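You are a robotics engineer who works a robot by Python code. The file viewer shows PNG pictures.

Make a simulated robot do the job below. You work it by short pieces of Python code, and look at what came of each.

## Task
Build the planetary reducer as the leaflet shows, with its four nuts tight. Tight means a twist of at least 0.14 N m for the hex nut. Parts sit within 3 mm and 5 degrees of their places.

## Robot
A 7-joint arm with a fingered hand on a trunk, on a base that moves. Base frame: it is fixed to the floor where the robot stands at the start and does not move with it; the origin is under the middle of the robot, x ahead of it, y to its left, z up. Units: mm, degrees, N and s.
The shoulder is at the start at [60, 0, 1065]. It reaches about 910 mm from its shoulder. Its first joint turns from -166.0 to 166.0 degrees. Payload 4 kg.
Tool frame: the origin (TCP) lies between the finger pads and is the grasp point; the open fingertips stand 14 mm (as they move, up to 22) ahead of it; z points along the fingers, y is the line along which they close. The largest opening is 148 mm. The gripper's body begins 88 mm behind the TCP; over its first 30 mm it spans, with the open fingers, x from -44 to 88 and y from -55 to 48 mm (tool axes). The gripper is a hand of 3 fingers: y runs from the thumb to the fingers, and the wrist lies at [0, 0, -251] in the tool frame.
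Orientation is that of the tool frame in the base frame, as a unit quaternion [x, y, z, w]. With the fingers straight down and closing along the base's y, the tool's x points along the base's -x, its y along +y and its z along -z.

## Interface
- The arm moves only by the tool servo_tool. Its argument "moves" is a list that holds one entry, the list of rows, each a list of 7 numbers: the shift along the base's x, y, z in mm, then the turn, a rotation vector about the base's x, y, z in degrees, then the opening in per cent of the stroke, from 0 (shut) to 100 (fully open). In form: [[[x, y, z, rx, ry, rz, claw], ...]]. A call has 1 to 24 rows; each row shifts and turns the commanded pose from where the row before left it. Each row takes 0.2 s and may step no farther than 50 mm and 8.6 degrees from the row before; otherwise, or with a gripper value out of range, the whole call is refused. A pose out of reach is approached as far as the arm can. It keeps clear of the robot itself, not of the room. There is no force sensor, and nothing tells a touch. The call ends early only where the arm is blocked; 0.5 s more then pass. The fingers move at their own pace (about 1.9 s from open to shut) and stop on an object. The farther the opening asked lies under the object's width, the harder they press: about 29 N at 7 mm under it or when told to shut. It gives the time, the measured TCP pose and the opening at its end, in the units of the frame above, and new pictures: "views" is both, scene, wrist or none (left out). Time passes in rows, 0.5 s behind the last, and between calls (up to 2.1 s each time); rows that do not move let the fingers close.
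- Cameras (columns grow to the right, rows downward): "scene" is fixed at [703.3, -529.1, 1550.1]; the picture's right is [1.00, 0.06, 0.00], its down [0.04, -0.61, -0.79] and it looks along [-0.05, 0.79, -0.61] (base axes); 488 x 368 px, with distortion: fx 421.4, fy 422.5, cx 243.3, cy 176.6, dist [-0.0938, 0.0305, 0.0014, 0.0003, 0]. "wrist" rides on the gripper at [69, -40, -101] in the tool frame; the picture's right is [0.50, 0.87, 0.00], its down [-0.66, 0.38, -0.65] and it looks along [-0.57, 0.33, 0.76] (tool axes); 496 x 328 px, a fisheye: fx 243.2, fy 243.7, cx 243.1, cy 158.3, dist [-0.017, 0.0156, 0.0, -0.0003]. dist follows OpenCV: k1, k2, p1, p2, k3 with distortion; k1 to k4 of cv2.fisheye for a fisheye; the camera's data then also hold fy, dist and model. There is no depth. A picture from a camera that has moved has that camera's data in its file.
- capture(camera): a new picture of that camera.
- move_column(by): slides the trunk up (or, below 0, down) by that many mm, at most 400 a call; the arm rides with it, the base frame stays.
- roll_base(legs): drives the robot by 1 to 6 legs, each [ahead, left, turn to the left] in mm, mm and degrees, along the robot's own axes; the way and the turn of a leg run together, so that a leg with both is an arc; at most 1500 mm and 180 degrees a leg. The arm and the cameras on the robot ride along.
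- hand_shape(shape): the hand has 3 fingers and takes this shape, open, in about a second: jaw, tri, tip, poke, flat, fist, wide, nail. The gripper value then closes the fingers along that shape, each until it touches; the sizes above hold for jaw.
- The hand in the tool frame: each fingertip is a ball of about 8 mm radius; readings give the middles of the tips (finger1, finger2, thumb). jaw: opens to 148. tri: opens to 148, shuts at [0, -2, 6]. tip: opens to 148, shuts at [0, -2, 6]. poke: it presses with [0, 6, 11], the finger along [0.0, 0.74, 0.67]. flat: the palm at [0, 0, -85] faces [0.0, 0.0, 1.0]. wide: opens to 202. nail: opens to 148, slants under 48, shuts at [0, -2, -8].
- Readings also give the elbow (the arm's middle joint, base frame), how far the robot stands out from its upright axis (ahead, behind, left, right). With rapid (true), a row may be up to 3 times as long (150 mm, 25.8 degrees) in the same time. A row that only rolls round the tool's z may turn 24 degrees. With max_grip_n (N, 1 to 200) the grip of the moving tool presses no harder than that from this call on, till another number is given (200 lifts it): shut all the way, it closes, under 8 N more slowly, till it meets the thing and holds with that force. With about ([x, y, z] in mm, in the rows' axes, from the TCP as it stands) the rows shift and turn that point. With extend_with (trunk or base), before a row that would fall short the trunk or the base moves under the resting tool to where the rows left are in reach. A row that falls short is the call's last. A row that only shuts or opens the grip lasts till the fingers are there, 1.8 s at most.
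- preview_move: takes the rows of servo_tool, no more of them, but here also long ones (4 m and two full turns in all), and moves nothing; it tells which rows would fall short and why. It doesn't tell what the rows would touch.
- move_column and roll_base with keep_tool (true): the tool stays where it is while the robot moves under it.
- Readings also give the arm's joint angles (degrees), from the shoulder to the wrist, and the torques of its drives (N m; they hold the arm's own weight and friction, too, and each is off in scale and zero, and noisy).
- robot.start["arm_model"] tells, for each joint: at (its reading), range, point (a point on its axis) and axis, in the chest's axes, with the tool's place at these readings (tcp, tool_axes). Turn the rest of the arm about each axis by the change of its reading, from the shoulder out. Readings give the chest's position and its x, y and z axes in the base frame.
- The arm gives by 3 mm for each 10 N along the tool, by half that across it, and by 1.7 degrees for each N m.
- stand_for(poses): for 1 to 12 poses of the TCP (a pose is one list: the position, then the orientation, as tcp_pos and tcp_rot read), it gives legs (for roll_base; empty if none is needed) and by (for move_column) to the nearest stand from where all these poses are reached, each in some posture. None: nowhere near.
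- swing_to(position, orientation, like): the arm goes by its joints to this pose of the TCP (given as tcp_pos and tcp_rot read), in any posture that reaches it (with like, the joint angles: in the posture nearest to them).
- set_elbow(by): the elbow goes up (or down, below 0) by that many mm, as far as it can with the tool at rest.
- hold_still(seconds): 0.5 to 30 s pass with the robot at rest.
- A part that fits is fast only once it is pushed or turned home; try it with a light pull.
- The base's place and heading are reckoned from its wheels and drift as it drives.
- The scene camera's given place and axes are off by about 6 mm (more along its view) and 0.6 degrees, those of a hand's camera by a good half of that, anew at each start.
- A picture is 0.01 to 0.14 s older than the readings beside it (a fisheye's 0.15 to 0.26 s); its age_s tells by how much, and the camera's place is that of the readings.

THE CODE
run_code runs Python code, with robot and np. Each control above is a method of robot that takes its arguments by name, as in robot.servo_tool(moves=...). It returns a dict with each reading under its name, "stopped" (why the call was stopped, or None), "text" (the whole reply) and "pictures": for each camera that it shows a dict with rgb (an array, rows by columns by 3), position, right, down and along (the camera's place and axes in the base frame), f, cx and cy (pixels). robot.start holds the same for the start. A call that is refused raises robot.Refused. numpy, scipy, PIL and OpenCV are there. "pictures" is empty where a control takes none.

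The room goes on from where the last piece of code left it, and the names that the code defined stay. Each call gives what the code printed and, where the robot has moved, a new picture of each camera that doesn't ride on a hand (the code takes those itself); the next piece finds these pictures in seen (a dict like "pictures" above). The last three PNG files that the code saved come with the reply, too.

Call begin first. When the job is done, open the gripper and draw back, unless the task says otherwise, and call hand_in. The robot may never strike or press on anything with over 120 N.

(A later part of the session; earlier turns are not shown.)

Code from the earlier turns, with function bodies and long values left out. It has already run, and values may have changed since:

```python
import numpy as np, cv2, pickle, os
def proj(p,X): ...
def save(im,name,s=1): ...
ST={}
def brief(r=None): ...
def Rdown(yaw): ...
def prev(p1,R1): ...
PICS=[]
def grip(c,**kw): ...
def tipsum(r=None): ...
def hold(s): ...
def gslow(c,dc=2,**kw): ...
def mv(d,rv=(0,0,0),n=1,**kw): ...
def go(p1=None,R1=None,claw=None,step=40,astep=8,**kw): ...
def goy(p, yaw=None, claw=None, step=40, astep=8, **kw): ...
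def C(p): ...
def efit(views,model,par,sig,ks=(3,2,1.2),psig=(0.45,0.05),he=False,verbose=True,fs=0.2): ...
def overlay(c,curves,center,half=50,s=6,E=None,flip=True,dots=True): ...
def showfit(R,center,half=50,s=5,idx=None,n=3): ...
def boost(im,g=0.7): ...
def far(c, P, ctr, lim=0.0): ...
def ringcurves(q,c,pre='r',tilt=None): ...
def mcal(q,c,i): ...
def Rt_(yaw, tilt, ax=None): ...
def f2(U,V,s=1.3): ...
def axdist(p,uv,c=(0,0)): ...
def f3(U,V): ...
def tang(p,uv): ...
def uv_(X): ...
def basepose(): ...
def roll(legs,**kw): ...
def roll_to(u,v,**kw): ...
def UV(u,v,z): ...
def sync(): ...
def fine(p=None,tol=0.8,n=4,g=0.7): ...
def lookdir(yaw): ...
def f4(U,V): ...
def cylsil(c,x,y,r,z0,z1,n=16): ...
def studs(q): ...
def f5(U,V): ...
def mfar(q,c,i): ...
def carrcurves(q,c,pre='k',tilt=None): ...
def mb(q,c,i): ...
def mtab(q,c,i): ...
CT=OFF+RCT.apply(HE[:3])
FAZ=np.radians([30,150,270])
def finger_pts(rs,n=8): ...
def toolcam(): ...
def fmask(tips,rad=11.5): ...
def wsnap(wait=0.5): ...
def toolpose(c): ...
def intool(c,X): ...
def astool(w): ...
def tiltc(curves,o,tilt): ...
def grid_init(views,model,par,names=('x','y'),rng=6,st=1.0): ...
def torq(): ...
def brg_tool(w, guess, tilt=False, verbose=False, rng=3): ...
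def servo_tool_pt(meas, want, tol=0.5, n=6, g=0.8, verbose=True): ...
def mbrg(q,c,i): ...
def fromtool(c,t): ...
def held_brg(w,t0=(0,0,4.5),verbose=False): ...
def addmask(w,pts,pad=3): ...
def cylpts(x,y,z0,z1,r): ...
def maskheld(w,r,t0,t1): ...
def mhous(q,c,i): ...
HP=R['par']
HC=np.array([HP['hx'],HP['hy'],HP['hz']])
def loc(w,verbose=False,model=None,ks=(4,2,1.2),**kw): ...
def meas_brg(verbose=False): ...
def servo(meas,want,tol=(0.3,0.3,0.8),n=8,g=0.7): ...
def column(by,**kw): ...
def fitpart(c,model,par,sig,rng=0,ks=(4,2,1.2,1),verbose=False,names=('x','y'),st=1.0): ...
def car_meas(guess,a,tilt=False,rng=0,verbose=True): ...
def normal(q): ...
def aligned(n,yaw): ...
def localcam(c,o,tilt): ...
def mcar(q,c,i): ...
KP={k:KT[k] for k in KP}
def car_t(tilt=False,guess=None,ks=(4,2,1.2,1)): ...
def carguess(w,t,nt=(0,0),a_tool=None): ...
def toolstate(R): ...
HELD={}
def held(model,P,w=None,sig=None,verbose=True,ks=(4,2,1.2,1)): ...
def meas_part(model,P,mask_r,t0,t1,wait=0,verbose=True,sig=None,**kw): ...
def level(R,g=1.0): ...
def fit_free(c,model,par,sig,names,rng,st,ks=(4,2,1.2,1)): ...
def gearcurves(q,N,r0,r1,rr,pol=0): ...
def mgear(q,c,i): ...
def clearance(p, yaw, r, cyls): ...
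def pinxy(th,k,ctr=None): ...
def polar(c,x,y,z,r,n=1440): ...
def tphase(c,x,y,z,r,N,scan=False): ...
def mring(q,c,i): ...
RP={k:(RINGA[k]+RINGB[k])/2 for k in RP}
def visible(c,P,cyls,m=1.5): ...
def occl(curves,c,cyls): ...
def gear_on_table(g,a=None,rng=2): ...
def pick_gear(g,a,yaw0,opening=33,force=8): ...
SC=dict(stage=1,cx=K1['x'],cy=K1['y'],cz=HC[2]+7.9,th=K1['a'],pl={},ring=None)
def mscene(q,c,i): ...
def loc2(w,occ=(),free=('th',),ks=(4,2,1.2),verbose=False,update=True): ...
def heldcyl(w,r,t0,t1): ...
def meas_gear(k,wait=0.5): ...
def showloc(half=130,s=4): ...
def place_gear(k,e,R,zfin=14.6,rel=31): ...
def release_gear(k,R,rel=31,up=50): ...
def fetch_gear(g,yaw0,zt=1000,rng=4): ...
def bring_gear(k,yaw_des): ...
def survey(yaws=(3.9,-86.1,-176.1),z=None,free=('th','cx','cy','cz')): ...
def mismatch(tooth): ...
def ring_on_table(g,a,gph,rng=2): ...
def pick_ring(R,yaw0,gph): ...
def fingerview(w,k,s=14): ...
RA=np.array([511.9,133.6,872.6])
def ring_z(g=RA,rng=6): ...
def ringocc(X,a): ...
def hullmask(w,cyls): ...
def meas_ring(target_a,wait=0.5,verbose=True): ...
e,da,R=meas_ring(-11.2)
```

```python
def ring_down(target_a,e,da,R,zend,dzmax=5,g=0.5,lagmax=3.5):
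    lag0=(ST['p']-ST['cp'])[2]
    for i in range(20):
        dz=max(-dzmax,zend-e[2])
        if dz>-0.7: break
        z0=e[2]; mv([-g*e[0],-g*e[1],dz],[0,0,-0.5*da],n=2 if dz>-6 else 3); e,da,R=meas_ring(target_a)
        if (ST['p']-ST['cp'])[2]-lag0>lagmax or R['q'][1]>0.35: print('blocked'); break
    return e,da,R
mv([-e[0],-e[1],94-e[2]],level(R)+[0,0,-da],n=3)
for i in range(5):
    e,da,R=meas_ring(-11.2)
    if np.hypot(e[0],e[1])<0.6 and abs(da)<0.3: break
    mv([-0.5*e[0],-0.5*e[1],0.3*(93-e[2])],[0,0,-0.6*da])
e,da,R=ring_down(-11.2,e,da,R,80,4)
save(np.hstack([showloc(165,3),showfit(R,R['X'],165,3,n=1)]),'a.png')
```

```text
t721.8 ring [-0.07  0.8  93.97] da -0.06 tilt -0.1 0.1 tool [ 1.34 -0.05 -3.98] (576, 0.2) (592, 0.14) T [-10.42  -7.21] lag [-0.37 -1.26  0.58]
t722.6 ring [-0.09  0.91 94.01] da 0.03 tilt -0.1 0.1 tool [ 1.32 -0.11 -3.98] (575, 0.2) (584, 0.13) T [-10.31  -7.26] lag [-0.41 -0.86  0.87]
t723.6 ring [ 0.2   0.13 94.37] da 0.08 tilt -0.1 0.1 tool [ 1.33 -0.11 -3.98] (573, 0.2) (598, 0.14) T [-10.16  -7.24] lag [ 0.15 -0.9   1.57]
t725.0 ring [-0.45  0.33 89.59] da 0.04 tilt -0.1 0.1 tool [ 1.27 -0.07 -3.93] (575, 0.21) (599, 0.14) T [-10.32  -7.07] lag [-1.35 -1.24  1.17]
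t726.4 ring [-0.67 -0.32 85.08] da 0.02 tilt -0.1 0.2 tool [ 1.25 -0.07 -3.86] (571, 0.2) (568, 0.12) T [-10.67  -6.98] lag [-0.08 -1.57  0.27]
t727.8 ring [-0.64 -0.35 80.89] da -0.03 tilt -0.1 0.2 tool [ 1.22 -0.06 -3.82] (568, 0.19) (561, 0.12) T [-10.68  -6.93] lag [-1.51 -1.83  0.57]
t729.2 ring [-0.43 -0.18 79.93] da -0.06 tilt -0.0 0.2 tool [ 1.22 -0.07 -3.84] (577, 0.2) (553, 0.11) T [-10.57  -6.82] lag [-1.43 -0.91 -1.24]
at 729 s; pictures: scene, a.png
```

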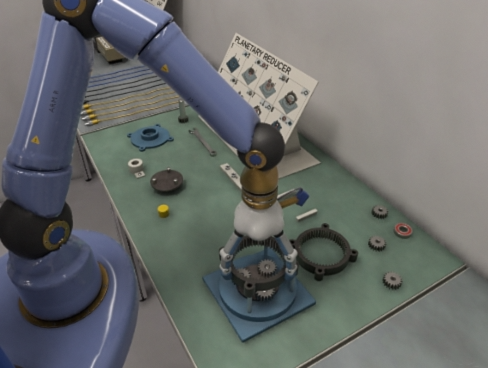

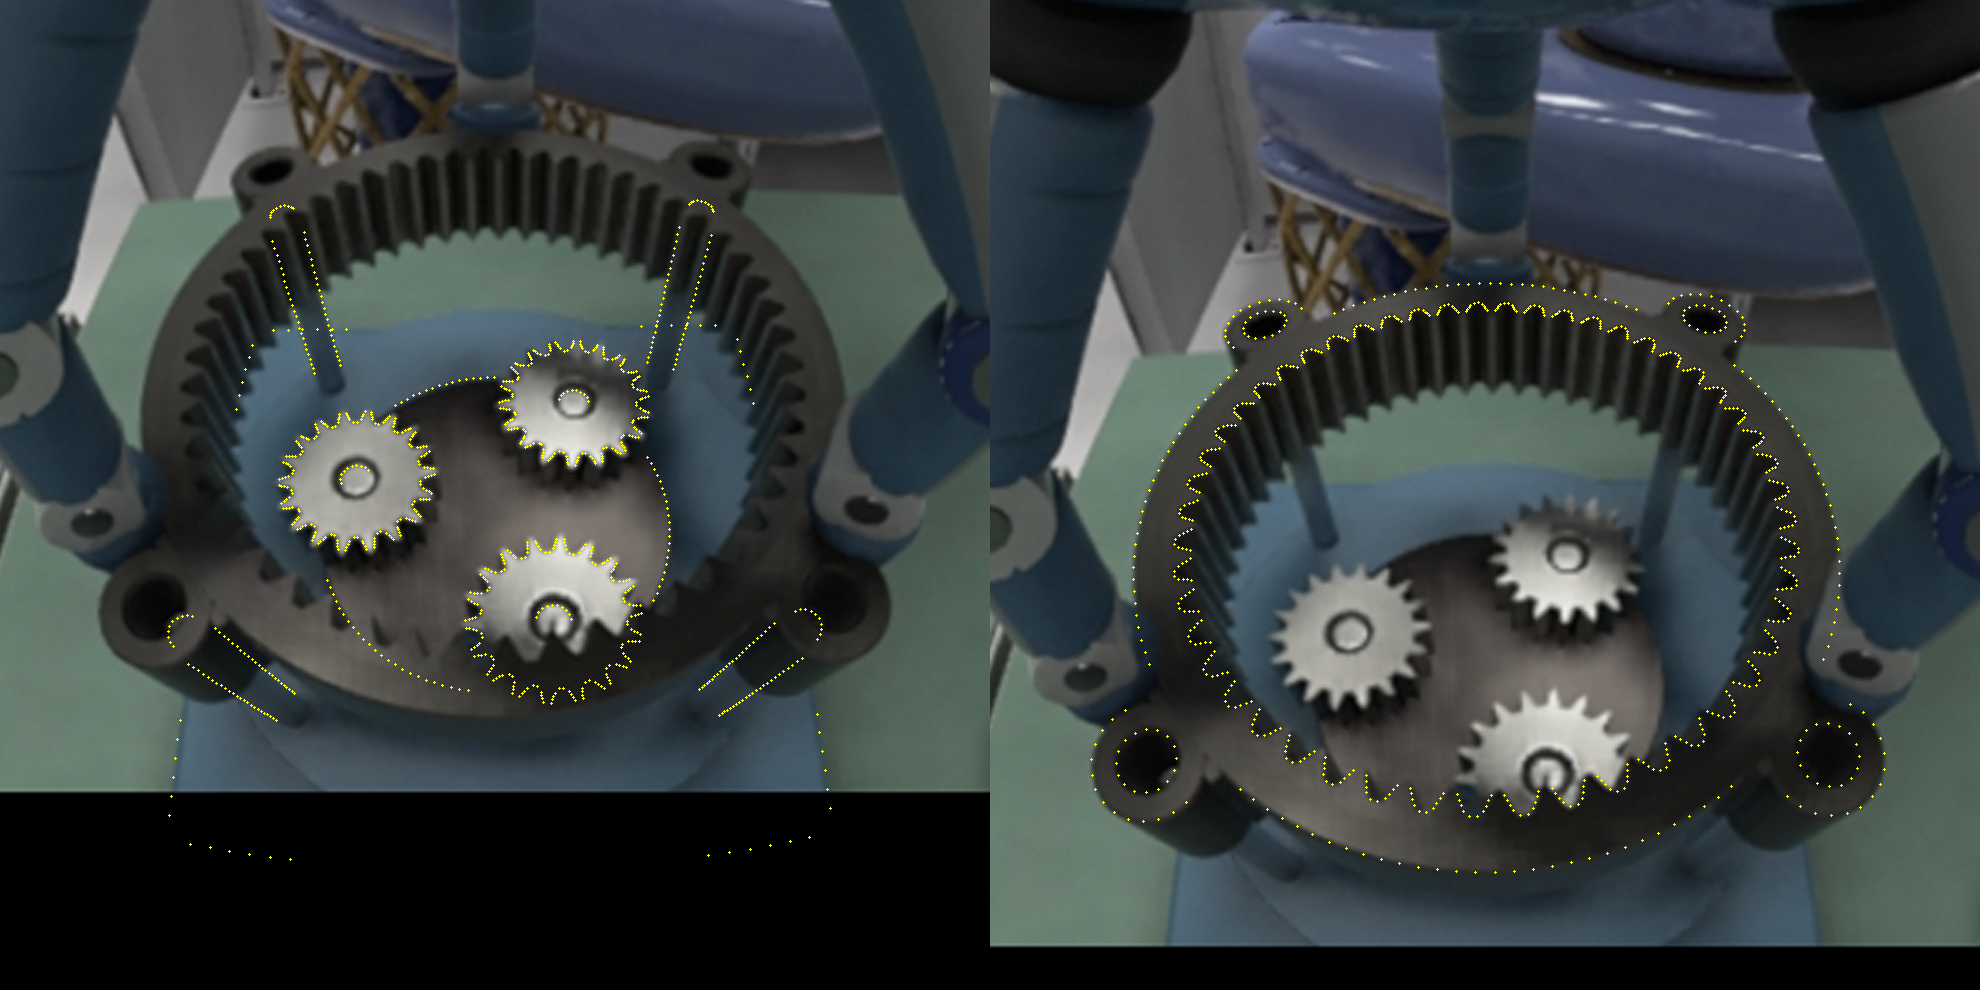

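```python
e,da,R=ring_down(-11.2,e,da,R,48,8)
if e[2]<50: e,da,R=ring_down(-11.2,e,da,R,38,3)
if e[2]<40: e,da,R=ring_down(-11.2,e,da,R,23.5,5)
save(showfit(R,R['X'],165,3,n=1),'a.png')
```

```text
t730.8 ring [ 0.43  0.37 71.65] da -0.01 tilt -0.0 0.3 tool [ 1.22 -0.08 -3.81] (569, 0.21) (508, 0.12) T [-11.13  -6.89] lag [-1.95 -2.2   0.56]
t732.4 ring [ 0.35  0.35 64.66] da -0.03 tilt -0.0 0.2 tool [ 1.    0.25 -3.74] (561, 0.2) (498, 0.13) T [-11.32  -7.21] lag [-0.73 -0.62  1.66]
t734.0 ring [-0.37  0.53 55.89] da -0.04 tilt 0.1 0.0 tool [ 1.03  0.04 -3.58] (568, 0.2) (530, 0.12) T [-11.68  -6.47] lag [-1.15 -1.64  0.86]
t735.6 ring [-0.56 -0.57 47.81] da -0.07 tilt 0.3 -0.1 tool [ 1.04 -0.06 -3.49] (560, 0.2) (524, 0.14) T [-11.57  -5.9 ] lag [-1.34 -1.78  0.75]
t737.0 ring [-0.16 -0.37 44.39] da 0.12 tilt 0.2 -0.1 tool [ 1.02 -0.01 -3.47] (558, 0.19) (497, 0.13) T [-11.98  -6.14] lag [-0.42 -2.36  1.45]
t738.5 ring [-0.74 -0.23 41.88] da 0.00 tilt 0.2 -0.1 tool [ 0.98 -0.04 -3.46] (561, 0.19) (484, 0.14) T [-12.05  -5.75] lag [-2.1  -1.35  0.85]
t739.9 ring [ 0.32 -0.01 39.3 ] da 0.02 tilt 0.3 -0.1 tool [ 0.99 -0.11 -3.48] (563, 0.2) (483, 0.14) T [-12.45  -6.47] lag [-1.37 -1.56  1.85]
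t741.3 ring [-0.34  0.11 37.91] da 0.08 tilt 0.2 -0.1 tool [ 1.01 -0.1  -3.49] (561, 0.2) (469, 0.13) T [-12.18  -5.83] lag [-1.41 -1.37  1.45]
t742.7 ring [-0.01  0.37 32.92] da -0.03 tilt 0.2 -0.1 tool [ 0.93 -0.01 -3.41] (561, 0.19) (446, 0.16) T [-12.82  -6.31] lag [-1.78 -0.01  0.05]
t744.1 ring [-0.07  0.42 27.59] da -0.06 tilt 0.3 -0.1 tool [ 0.96  0.01 -3.38] (569, 0.19) (420, 0.13) T [-12.62  -6.12] lag [-0.69 -1.23  0.85]
t745.5 ring [ 0.3  -0.09 24.24] da 0.03 tilt 0.2 -0.2 tool [ 0.93 -0.06 -3.39] (563, 0.19) (401, 0.13) T [-12.31  -5.64] lag [ 0.08 -1.32  2.24]
t746.9 ring [-0.2  -0.33 24.28] da 0.05 tilt 0.1 -0.2 tool [ 1.33 -0.47 -3.66] (551, 0.18) (403, 0.13) T [-11.43  -3.88] lag [-2.07 -2.76  3.08]
t748.1 ring [-0.2  -0.39 24.26] da 0.01 tilt 0.2 -0.2 tool [ 1.44 -0.22 -3.9 ] (554, 0.19) (410, 0.13) T [-10.69  -3.09] lag [-2.27 -2.73  3.66]
t749.1 ring [-0.19 -0.43 24.25] da -0.02 tilt 0.2 -0.1 tool [ 1.47 -0.2  -3.89] (555, 0.19) (409, 0.13) T [-10.56  -3.24] lag [-2.47 -2.92  4.41]
t750.1 ring [-0.21 -0.37 24.23] da 0.04 tilt 0.2 -0.2 tool [ 1.24  0.32 -4.04] (552, 0.19) (407, 0.14) T [-10.5   -3.78] lag [-2.97 -2.03  4.26]
t751.3 ring [-0.18 -0.42 24.22] da -0.04 tilt 0.2 -0.1 tool [ 0.94  0.59 -4.26] (562, 0.18) (395, 0.12) T [-9.69 -4.65] lag [-2.77 -1.92  4.79]
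t752.2 ring [-0.2  -0.42 24.22] da -0.02 tilt 0.2 -0.1 tool [ 0.95  0.61 -4.26] (553, 0.18) (395, 0.13) T [-10.17  -4.62] lag [-2.87 -2.13  5.52]
blocked
at 752 s; pictures: scene, a.png
```

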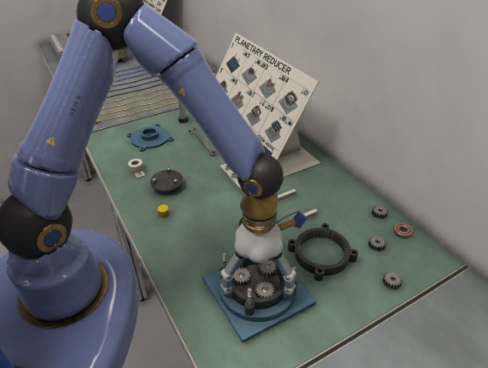

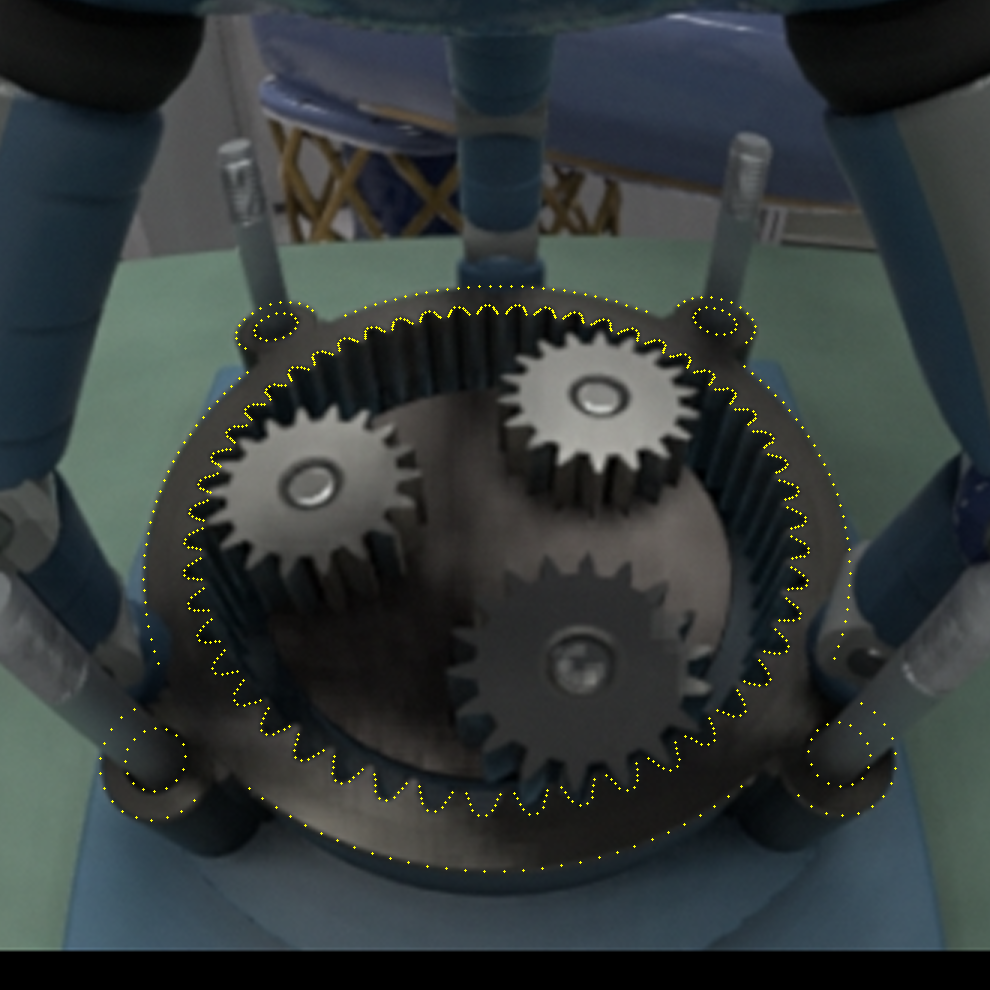

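```python
mv([0,0,3.5],n=2); ST['claw']=78; gslow(90,2); hold(0.5); print(tipsum())
mv([0,0,75],n=8); sync()
SC['ring']=dict(z=HC[2]+24.2)
R=survey((-176.1,-86.1,3.9)); save(showfit(R,HC+[0,0,20],100,3.3,n=3),'a.png')
print(mismatch(-11.2+4.43))
```

```text
w 131.8 r [74.8 75.2 74.3] z [5.7 5.7 6. ]
th=-63.93(0.11) cx=693.07(0.05) cy=5.56(0.05) cz=887.31(0.10) f0=9.68(0.06) dx0=-0.00(0.08) dy0=0.36(0.06) dz0=1.11(0.09) f1=7.43(0.06) dx1=-0.36(0.07) dy1=-0.12(0.06) dz1=1.11(0.09) f2=7.45(0.06) dx2=0.37(0.05) dy2=0.10(0.08) dz2=1.09(0.10)
 n/med: 882/0.16 872/0.14 875/0.14
[0.33 0.01 0.08]
at 767 s; pictures: scene, a.png
```

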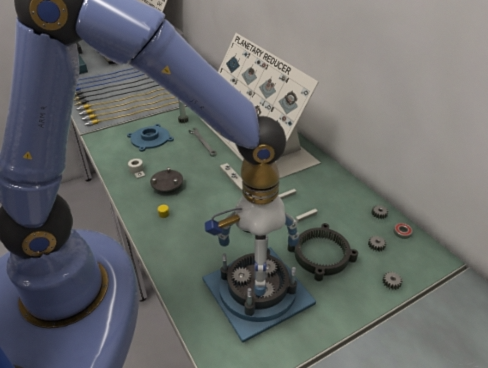

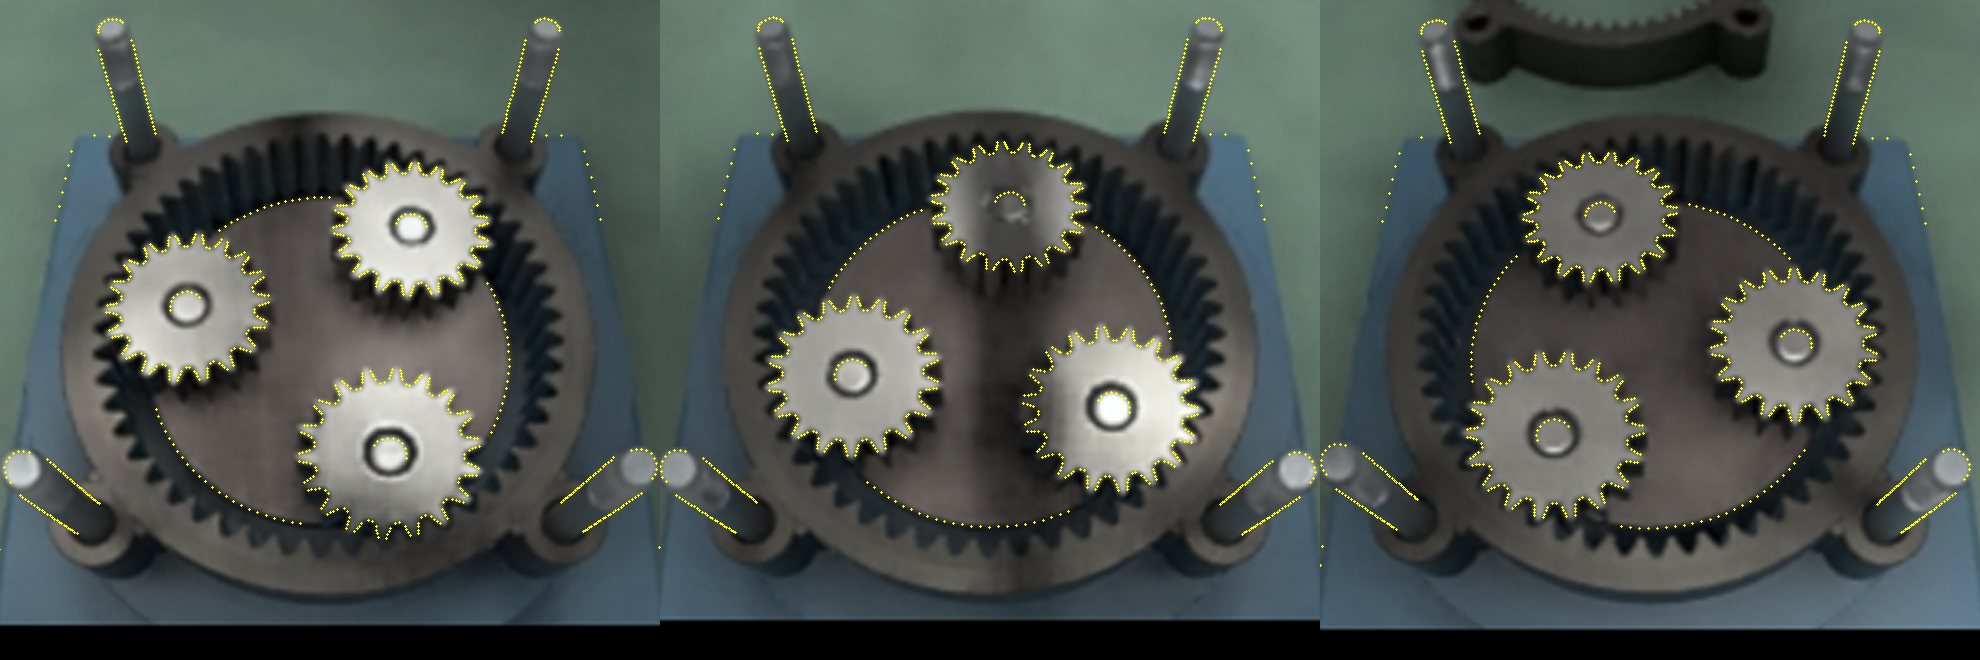

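```python
S1=dict(SC); S1['pl']=dict(SC['pl']); S1['gc']=dict(SC['gc'])
K2=np.array([433.8,338.8,869.3])
goy([HC[0],HC[1],1000]); goy([K2[0],K2[1],980],93,claw=66); goy([K2[0],K2[1],915],step=25)
w=wsnap(); R=fitpart(w,mcar,dict(KP,x=K2[0],y=K2[1],z=K2[2],a=90.5),dict(x=5,y=5,z=3,a=4),rng=4,verbose=True); K2P=R['par']; K2=R['X']; print(R['q']); KV=[w]
az=135; dd=np.array([np.cos(np.radians(az)),np.sin(np.radians(az)),0]); Rl=Rt_(az-30,50); pl=K2-dd*52; pl[2]=902
tips=[pl+Rl.apply([57*np.cos(a),57*np.sin(a),6]) for a in FAZ]; print([np.r_[uv_(t),round(t[2])] for t in tips],pl+Rl.apply(CT))
print(prev(pl+[0,0,50],Rl))
go(pl+[0,0,60],Rdown(az-30)); go(None,Rl); brief()
go(pl,Rl,step=12); w=wsnap(); KV.append(w); brief()
go(pl+[0,0,70],Rl,step=25); go(None,Rdown(az-30)); ST['yaw']=az-30
save(np.hstack([boost(overlay(C(w),[],K2-[0,0,12],45,7.3),0.45)[:656],cv2.resize(w['rgb'][::-1,::-1],(992,656))]),'a.png')
```

```text
x=434.49(0.04) y=338.80(0.06) z=870.40(0.11) a=90.77(0.11)
 n/med: 201/0.20
(201, 0.2)
[array([514., -32., 876.]), array([551.,  32., 942.]), array([611., -12., 876.])] [559.66 214.7  906.35]
every row is in reach
fingertips at the last pose, as now bent (base frame): [[447.0, 258.0, 927.0], [443.0, 331.0, 992.0], [516.0, 327.0, 927.0]]
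t 774.3 p [471.0, 298.5, 962.6] q [0.72, -0.552, -0.417, -0.054] w 96.9 J [88.4, 43.7, 59.4, 126.5, 26.7, 30.7, -173.6] stop None
t 776.2 p [472.2, 299.7, 901.1] q [0.719, -0.552, -0.419, -0.053] w 96.9 J [86.9, 56.2, 56.9, 125.8, 13.9, 22.8, -169.3] stop None
at 779 s; pictures: scene, a.png
```

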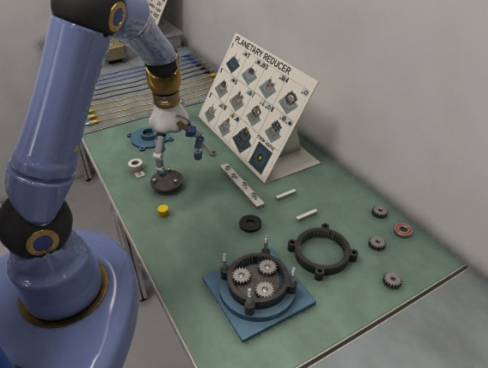

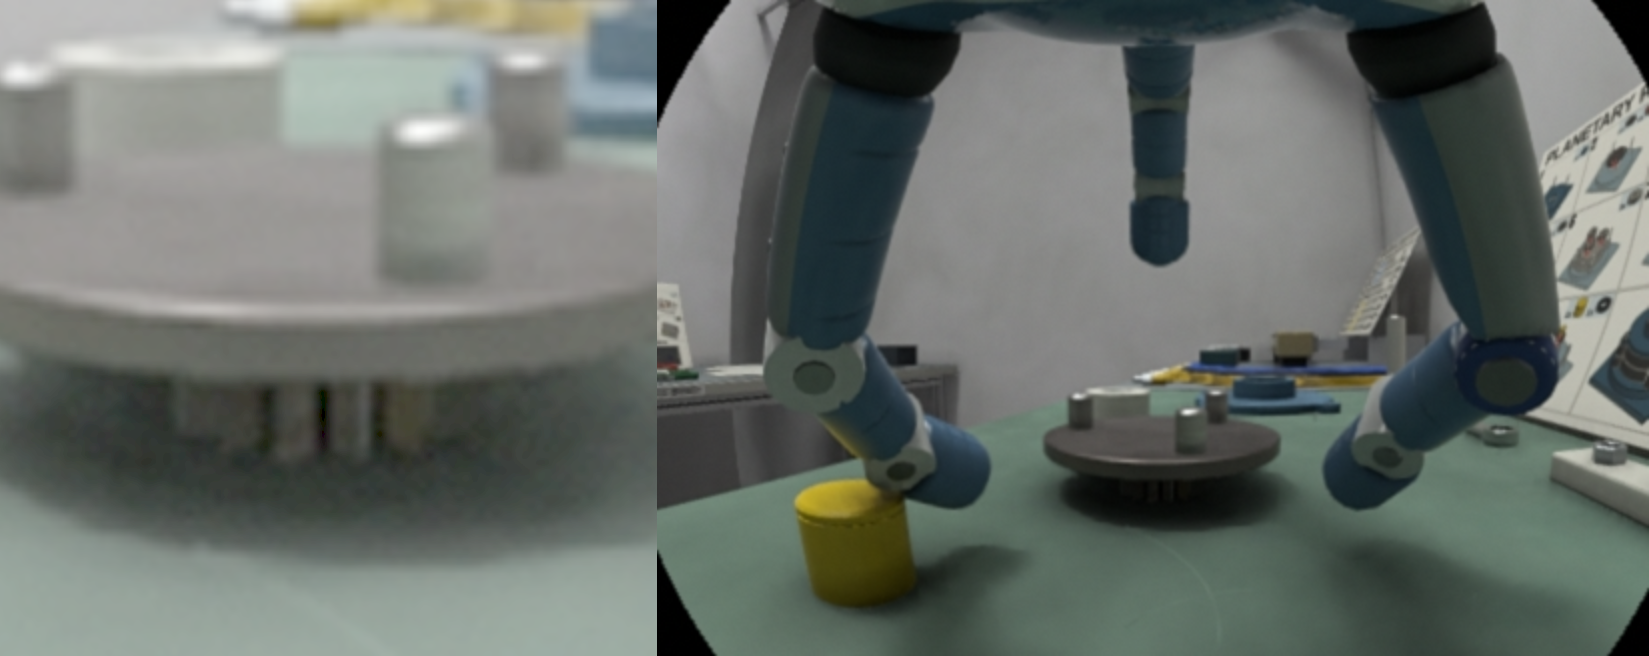

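```python
par=dict(K2P,useth=1,th=5)
R=efit(KV,mcar,par,dict(x=2,y=2,z=2,a=2,th=1,hp=1,kr=0.5),ks=(2,1.2,1),psig=(0.7,0.08)); q=R['par']; c=R['cams'][1]; K2P=q
v=c['position'][:2]-[q['x'],q['y']]; a0=np.degrees(np.arctan2(v[1],v[0])); print('view az',a0,'pins',[(q['a']+120*k) for k in range(3)])
A=np.arange(-90,90,0.2)+a0; Z=np.arange(-4,-24,-0.05)
ims=[]
for r in (16.8,12.5):
    X=np.stack([q['x']+r*np.cos(np.radians(A))[None]+0*Z[:,None],q['y']+r*np.sin(np.radians(A))[None]+0*Z[:,None],q['z']+Z[:,None]+0*A[None]],-1)
    uv=proj(c,X).astype(np.float32); im=boost(np.clip(cv2.remap(c['rgb'],uv[...,0],uv[...,1],cv2.INTER_CUBIC)*2.0,0,255),0.6).copy()
    for t in np.arange(-720,720,24)+q['a']:
        u=int((t-A[0])/0.2); cv2.line(im,(u,0),(u,60),(255,255,0),1)
    ims.append(im)
save(np.vstack(ims),'a.png',1.3)
```

```text
x=434.97(0.52) y=338.47(0.53) z=870.40(0.52) a=90.90(0.11) th=4.97(0.08) hp=11.88(0.10) kr=43.68(0.09)
 n/med: 218/0.26 221/0.22
view az -45.12539016025788 pins [np.float64(90.90297317706474), np.float64(210.90297317706472), np.float64(330.9029731770647)]
at 779 s; pictures: a.png
```

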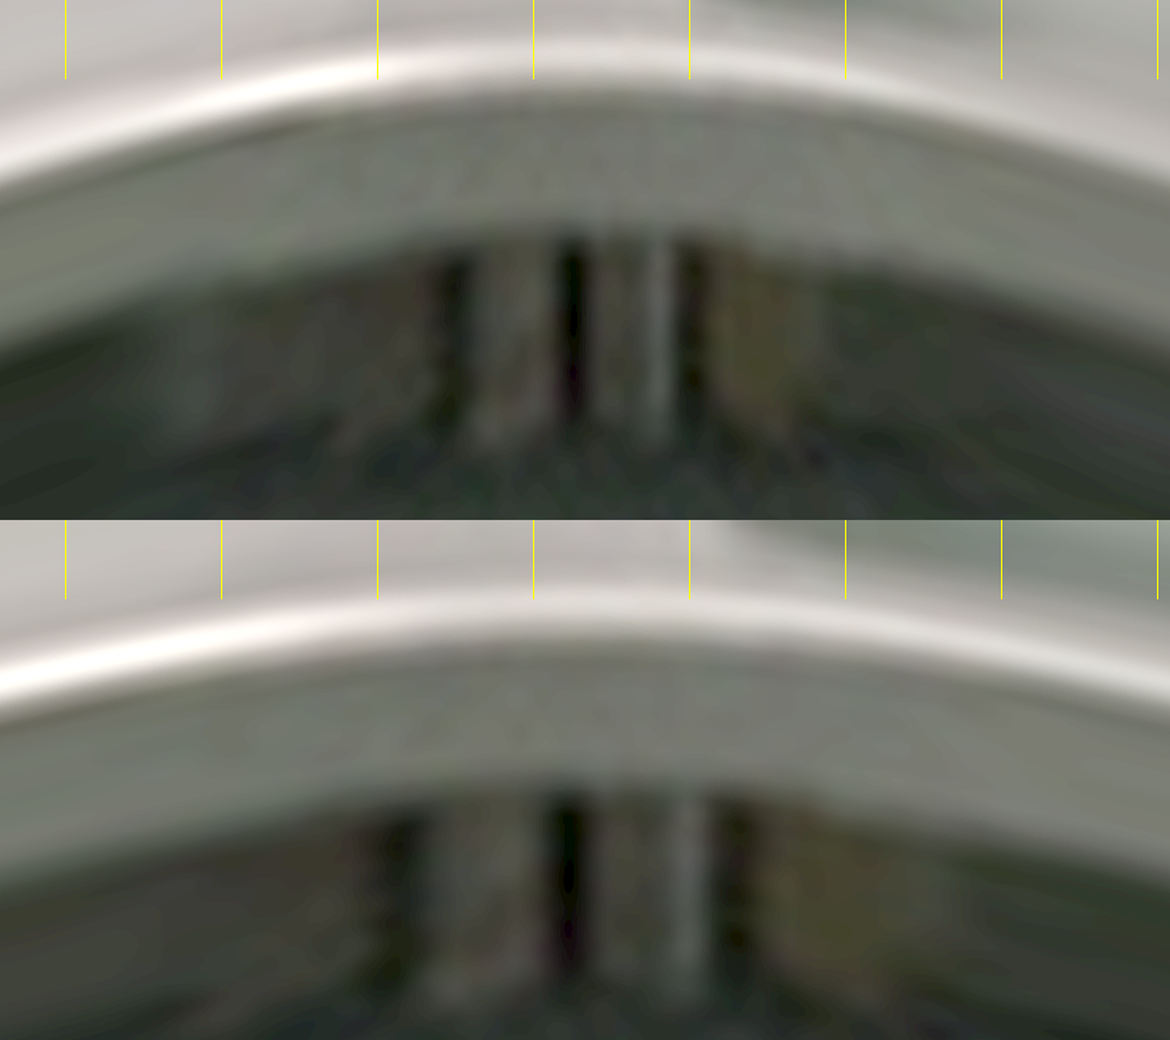

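```python
KP2=dict(KP,kr=43.7,hp=12.3,th=5); K2=np.array([K2P['x'],K2P['y'],K2P['z']])
goy([K2[0],K2[1],930],35.5,claw=68,step=25); goy([K2[0],K2[1],893],step=12)
KT=dict(KP2,x=K2[0],y=K2[1],z=K2[2],a=90.9,tx=0,ty=0)
R=car_t(); mv(ST['cR'].apply(R['t']-[0,0,8]),n=4); gslow(63,1.5)
servo_tool_pt(lambda:car_t()['t'],[0,0,2.6],tol=np.array([0.8,0.8,0.6]),n=5,verbose=False)
gslow(60,1.0,max_grip_n=18); gslow(56,1.0); R=car_t(True); gslow(52,1.4); R=car_t(True); HELD['s']=toolstate(R)
mv([0,0,6],n=3); R=held(mcar,KP2); print(ST['r']['clock']); hold(2); R=held(mcar,KP2); print(ST['r']['clock'],R['X'])
save(showfit(R,R['X'],120,4,n=1),'a.png')
```

```text
tool [-0.7   2.67 22.27] n_tool [ 0.25 -0.12] a 90.3 (180, 0.18) w 99.8 r [58.7 57.6 57.5] z [5.6 5.4 5.5] [-13.48  -4.64] [-0.17 -2.27 -0.8 ]
tool [-0.16  0.36  7.38] n_tool [ 0.25 -0.14] a 90.2 (159, 0.2) w 93.1 r [54.4 54.1 53.9] z [5.7 6.2 6. ] [-13.53  -4.47] [ 0.52 -2.55 -1.73]
tool [0.84 0.91 2.97] n_tool [ 0.31 -0.01] a 90.3 (158, 0.17) w 93.1 r [54.4 54.1 53.9] z [5.7 6.2 6. ] [-13.94  -4.43] [ 1.78 -3.36 -1.21]
tool [-0.    0.28  2.84] n_tool [ 0.3  -0.08] a 90.0 (154, 0.18) w 93.1 r [54.4 54.1 53.9] z [5.7 6.2 6. ] [-13.69  -4.33] [ 2.35 -3.66 -2.22]
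tool [0.17 0.31 2.47] n_tool [0.13 0.28] a 90.3 (136, 0.11) w 83.7 r [50.7 49.7 49.8] z [6.1 5.8 5.7] [-13.75  -4.44] [ 2.35 -3.66 -2.12]
tool [0.22 0.56 2.21] n_tool [0.01 0.37] a 90.6 (132, 0.14) w 80.7 r [48.9 48.8 48.4] z [6.4 6.3 6.2] [-14.23  -5.05] [ 2.55 -3.86 -2.42]
held [0.12 0.8  2.63] n [0.02 0.42] a 125.2 (138, 0.14) w 80.7 r [49.2 48.8 48.4] z [6.2 6.3 6.2] [-15.05  -5.28]
794.0
held [0.13 0.89 2.64] n [-0.    0.43] a 125.2 (141, 0.13) w 80.7 r [49.5 48.8 48.4] z [5.6 6.3 6.2] [-15.11  -5.26]
796.5 [433.61 338.45 876.08]
at 797 s; pictures: scene, a.png
```

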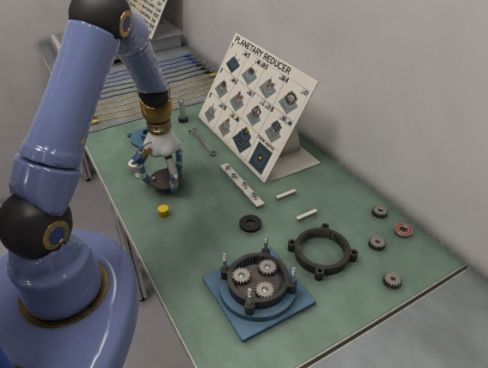

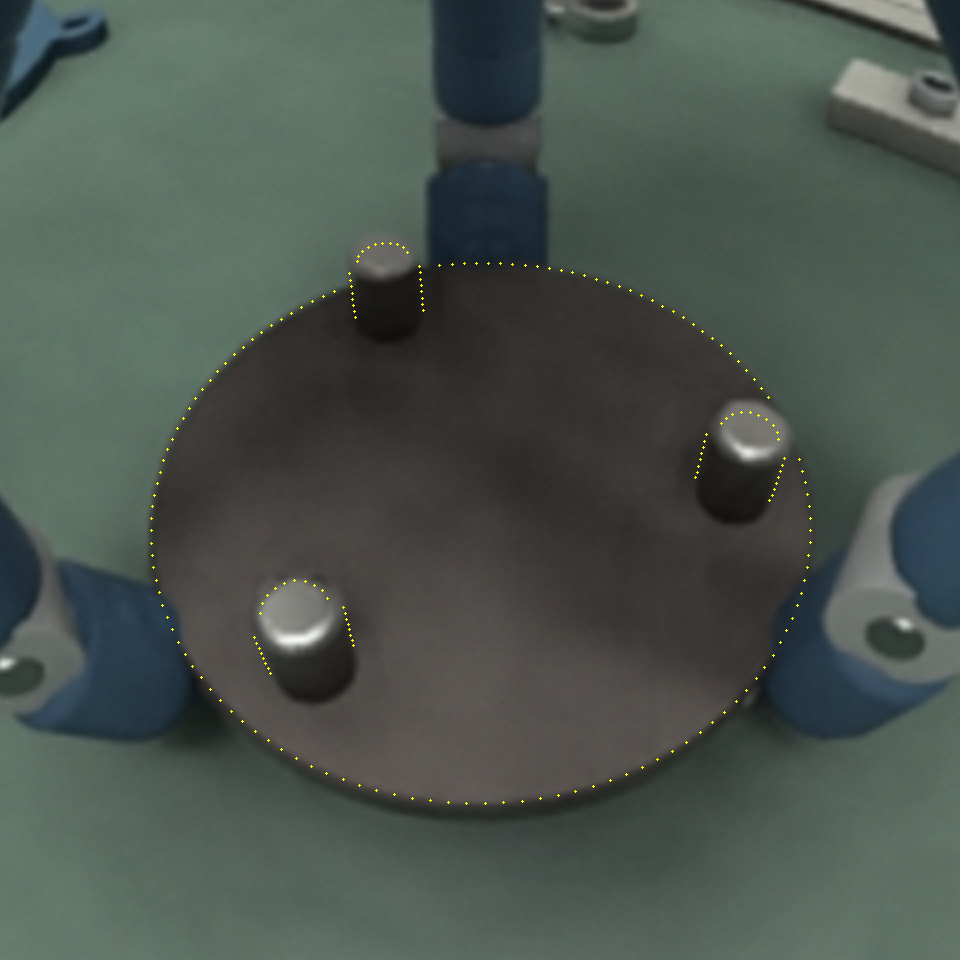

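```python
_mscene0=mscene
def mscene(q,c,i):
    out=_mscene0(q,c,i); S=SC
    if S['ring'] is not None and 'a' in S['ring']:
        r=S['ring']; st=[(x,y,4,r['z']+0.5,HC[2]+HP['hs']) for x,y in studs(HP)]
        cy=list(q.get('occ',[]))+st
        if S['stage']==2:
            cy+=[(q['cx'],q['cy'],44,r['z']+0.3,q['cz'])] if q['cz']>r['z'] else []
            cy+=[tuple(pinxy(q['th'],k,np.array([q['cx'],q['cy']])))+(20,max(q['cz'],r['z']+0.3),q['cz']+14) for k in S['pl'] if q['cz']+14>r['z']+1]
        cv=mring(dict(RP,x=r['x'],y=r['y'],z=r['z'],a=r['a'],g=r['g'],teeth=1),c,0)
        out+=occl([v for j,v in enumerate(cv) if j==12 or j%3!=1],c,cy)
    return out
cams=ST['locR']['cams'] if False else None
vs=[p for p in PICS if p['model']=='fisheye' and abs(p['tcp'][2]-968)<4 and np.hypot(*(p['tcp'][:2]-HC[:2]))<5][-3:]
cs=[loc2(v,update=False) for v in vs]
R=efit(cs,mring,dict(RP,x=HC[0],y=HC[1],z=HC[2]+24.2,a=-11.2,g=4.43,teeth=1),dict(x=2,y=2,z=2,a=1),psig=None,ks=(2,1.2,1)); q=R['par']
SC['ring']=dict(x=q['x'],y=q['y'],z=q['z'],a=q['a'],g=4.43); print(np.array([q['x'],q['y'],q['z']])-HC)
ctr=np.mean(list(S1['gc'].values()),0); a2=-60.7
yaw=a2-180+HELD['s'][2]; yaw=3.9+((yaw-3.9+60)%120-60); print(yaw,ctr)
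def meas_car2(wait=0.5):
    w=wsnap(wait); c=loc2(w,[heldcyl(w,45,2,8),heldcyl(w,18,8,25),heldcyl(w,39,-11,2)],update=False); R=held(mcar,KP2,w=c,verbose=False); q=R['par']
    e=R['X']-np.r_[ctr,HC[2]]-21*normal(q)*[1,1,0]; da=(q['a']-a2+12)%24-12
    print('t%.1f sun'%ST['r']['clock'],e,'da %.1f tilt %.1f %.1f'%(da,q['tx'],q['ty']),'tool',R['t'],R['q'],c['nfit'],'T',torq()[[1,3]],'lag',ST['p']-ST['cp'])
    return e,da,R
goy([ST['cp'][0],ST['cp'][1],1000],step=20); goy([ctr[0],ctr[1],1000],yaw,step=25); fine(); goy([ctr[0],ctr[1],950],step=15)
e,da,R=meas_car2()
save(showloc(165,3),'a.png')
```

```text
x=693.51(0.01) y=5.63(0.01) z=903.11(0.03) a=-11.22(0.01)
 n/med: 725/0.25 728/0.20 726/0.27
[ 0.23 -0.29 24.14]
4.515065625460517 [693.08   5.67]
  off by [ 1.15 -4.36 -2.  ]
  off by [ 3.52 -3.57 -0.3 ]
t805.5 sun [-0.53  1.35 68.52] da -0.3 tilt -0.6 0.2 tool [0.15 1.59 2.96] (130, 0.16) (520, 0.17) T [-11.26  -5.81] lag [ 0.12 -0.27  1.4 ]
at 805 s; pictures: scene, a.png
```

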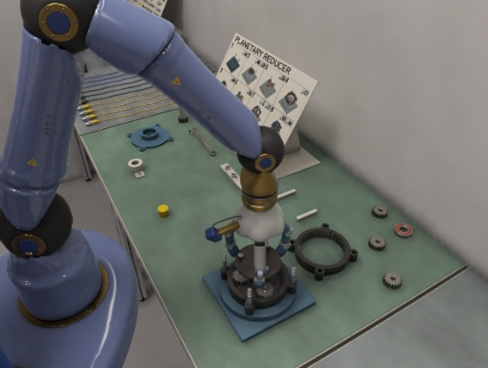

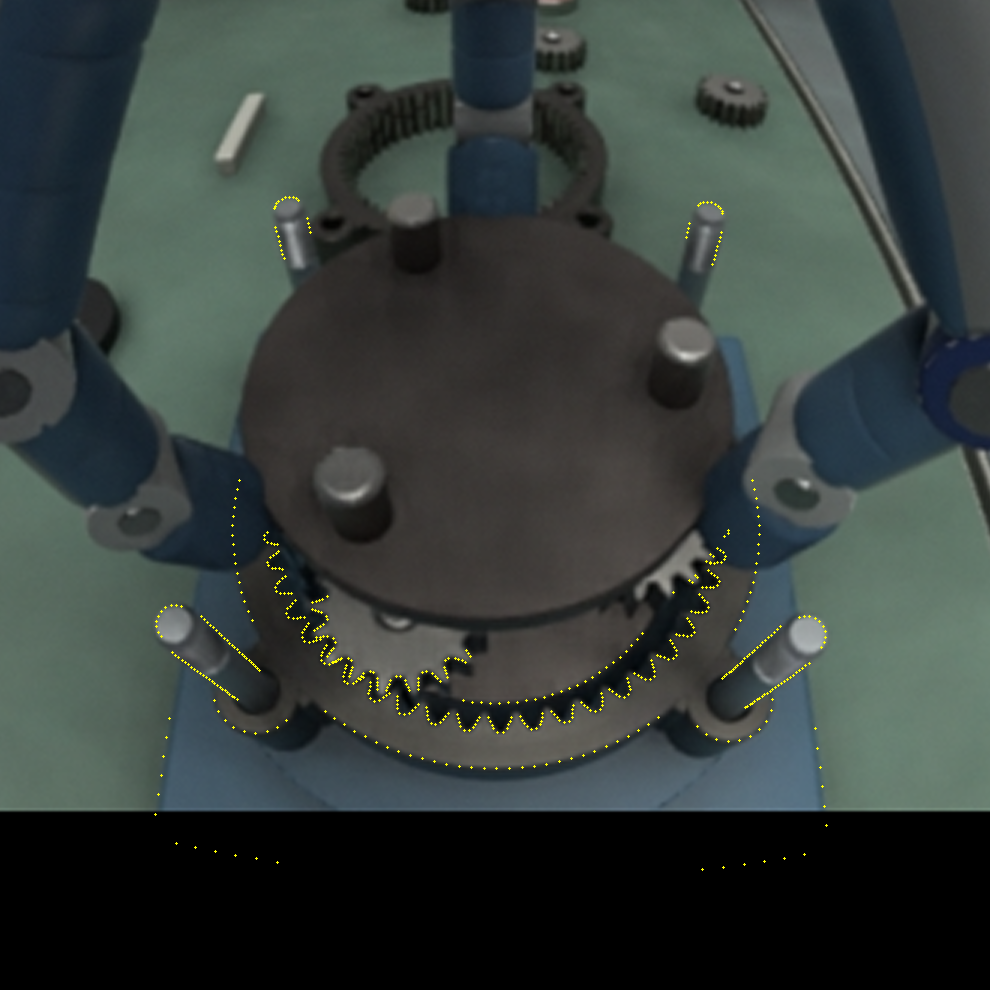

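```python
mv([-0.7*e[0],-0.7*e[1],47-e[2]],level(R,0.8)+[0,0,-da],n=4)
for i in range(5):
    e,da,R=meas_car2()
    if np.hypot(e[0],e[1])<0.55: break
    mv([-0.5*e[0],-0.5*e[1],0.3*(46.5-e[2])],[0,0,-0.5*da])
tz0=R['t'][2]; lag0=(ST['p']-ST['cp'])[2]
for i in range(5):
    dz=max(-3,38.3-e[2])
    if dz>-0.7: break
    mv([-0.4*e[0],-0.4*e[1],dz],n=2); e,da,R=meas_car2()
    if (ST['p']-ST['cp'])[2]-lag0>3 or R['t'][2]<tz0-1.0 or R['q'][1]>0.3: print('blocked'); break
save(R['cams'][0]['rgb'][::-1,::-1],'a.png',2)
```

```text
t807.1 sun [-1.31  0.3  46.22] da 0.5 tilt -0.3 0.4 tool [0.38 1.68 2.64] (132, 0.23) (524, 0.22) T [-12.01  -5.39] lag [-2.05 -0.12  0.42]
t808.0 sun [-0.3   0.33 46.  ] da 0.6 tilt -0.4 0.5 tool [0.42 1.61 2.53] (129, 0.25) (538, 0.22) T [-11.97  -5.39] lag [-0.5  -0.07 -0.76]
t809.2 sun [ 0.11  0.49 43.42] da 0.4 tilt -0.3 0.4 tool [0.37 1.67 2.66] (126, 0.18) (539, 0.22) T [-11.86  -5.43] lag [-0.82  1.26 -0.36]
t810.4 sun [ 0.37  0.49 40.58] da -0.1 tilt -0.1 0.5 tool [0.3  1.59 2.5 ] (133, 0.22) (540, 0.23) T [-12.15  -5.51] lag [-0.58  0.25 -0.46]
t811.6 sun [-0.15 -0.47 38.34] da -0.0 tilt -0.2 0.4 tool [0.33 1.59 2.41] (126, 0.2) (531, 0.24) T [-11.9   -5.16] lag [-0.63 -0.45 -1.58]
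at 812 s; pictures: scene, a.png
```

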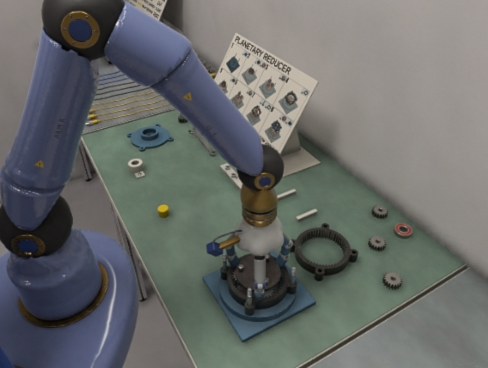

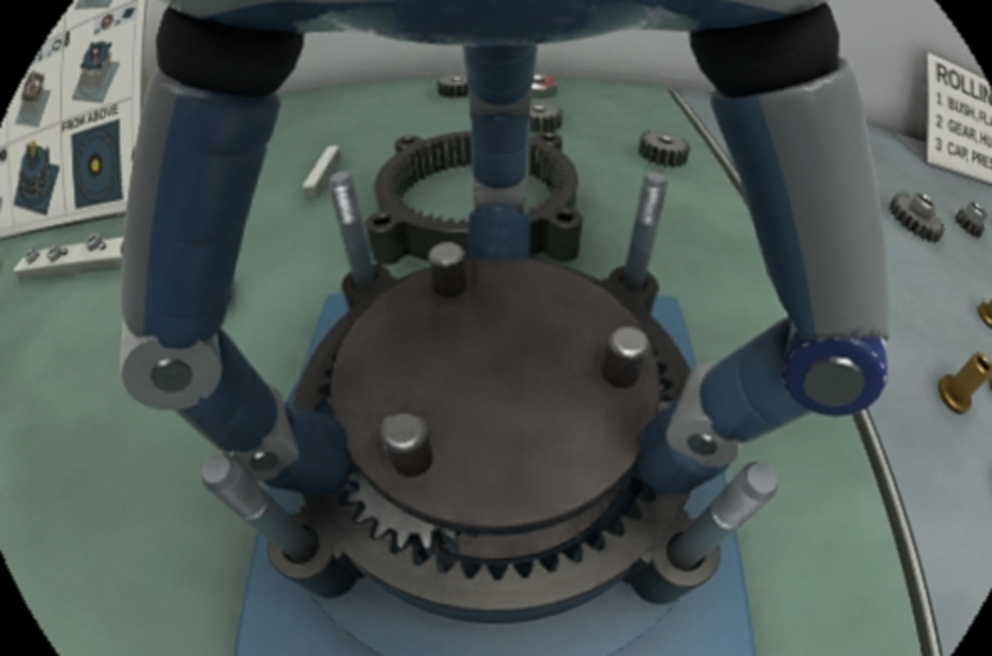

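```python
gslow(63,1.2); hold(0.5); mv([0,0,45],n=6)
KP=dict(KP2)
SC.update(stage=2,cx=ctr[0],cy=ctr[1],cz=HC[2]+30,th=a2,pl={})
w=wsnap(); c=loc(addmask(w,cylpts(HC[0],HC[1],HC[2],HC[2]+44,62)),pocket=0,zl=27); c['mask']=w['mask']
R=fit_free(c,mcar,dict(KP,x=HC[0],y=HC[1],z=HC[2]+32,a=a2,tx=0,ty=0),dict(x=5,y=5,z=5,a=4,tx=6,ty=6),('z','a'),(6,6),(1,2))
SC.update(cx=R['X'][0],cy=R['X'][1],cz=R['X'][2],th=R['par']['a'])
R=survey((3.9,-86.1,-176.1),z=975); print(np.array([SC['cx'],SC['cy'],SC['cz']])-HC); save(showfit(R,HC+[0,0,30],100,3.3,n=3),'a.png')
```

```text
part [ 0.67 -0.33 30.3 ] tilt -0.7 0.7 a -59.9 (178, 0.17)
th=-60.24(0.09) cx=693.71(0.03) cy=5.31(0.03) cz=909.16(0.06)
 n/med: 1071/0.23 1090/0.18 1106/0.20
[ 0.43 -0.61 30.18]
at 825 s; pictures: scene, a.png
```

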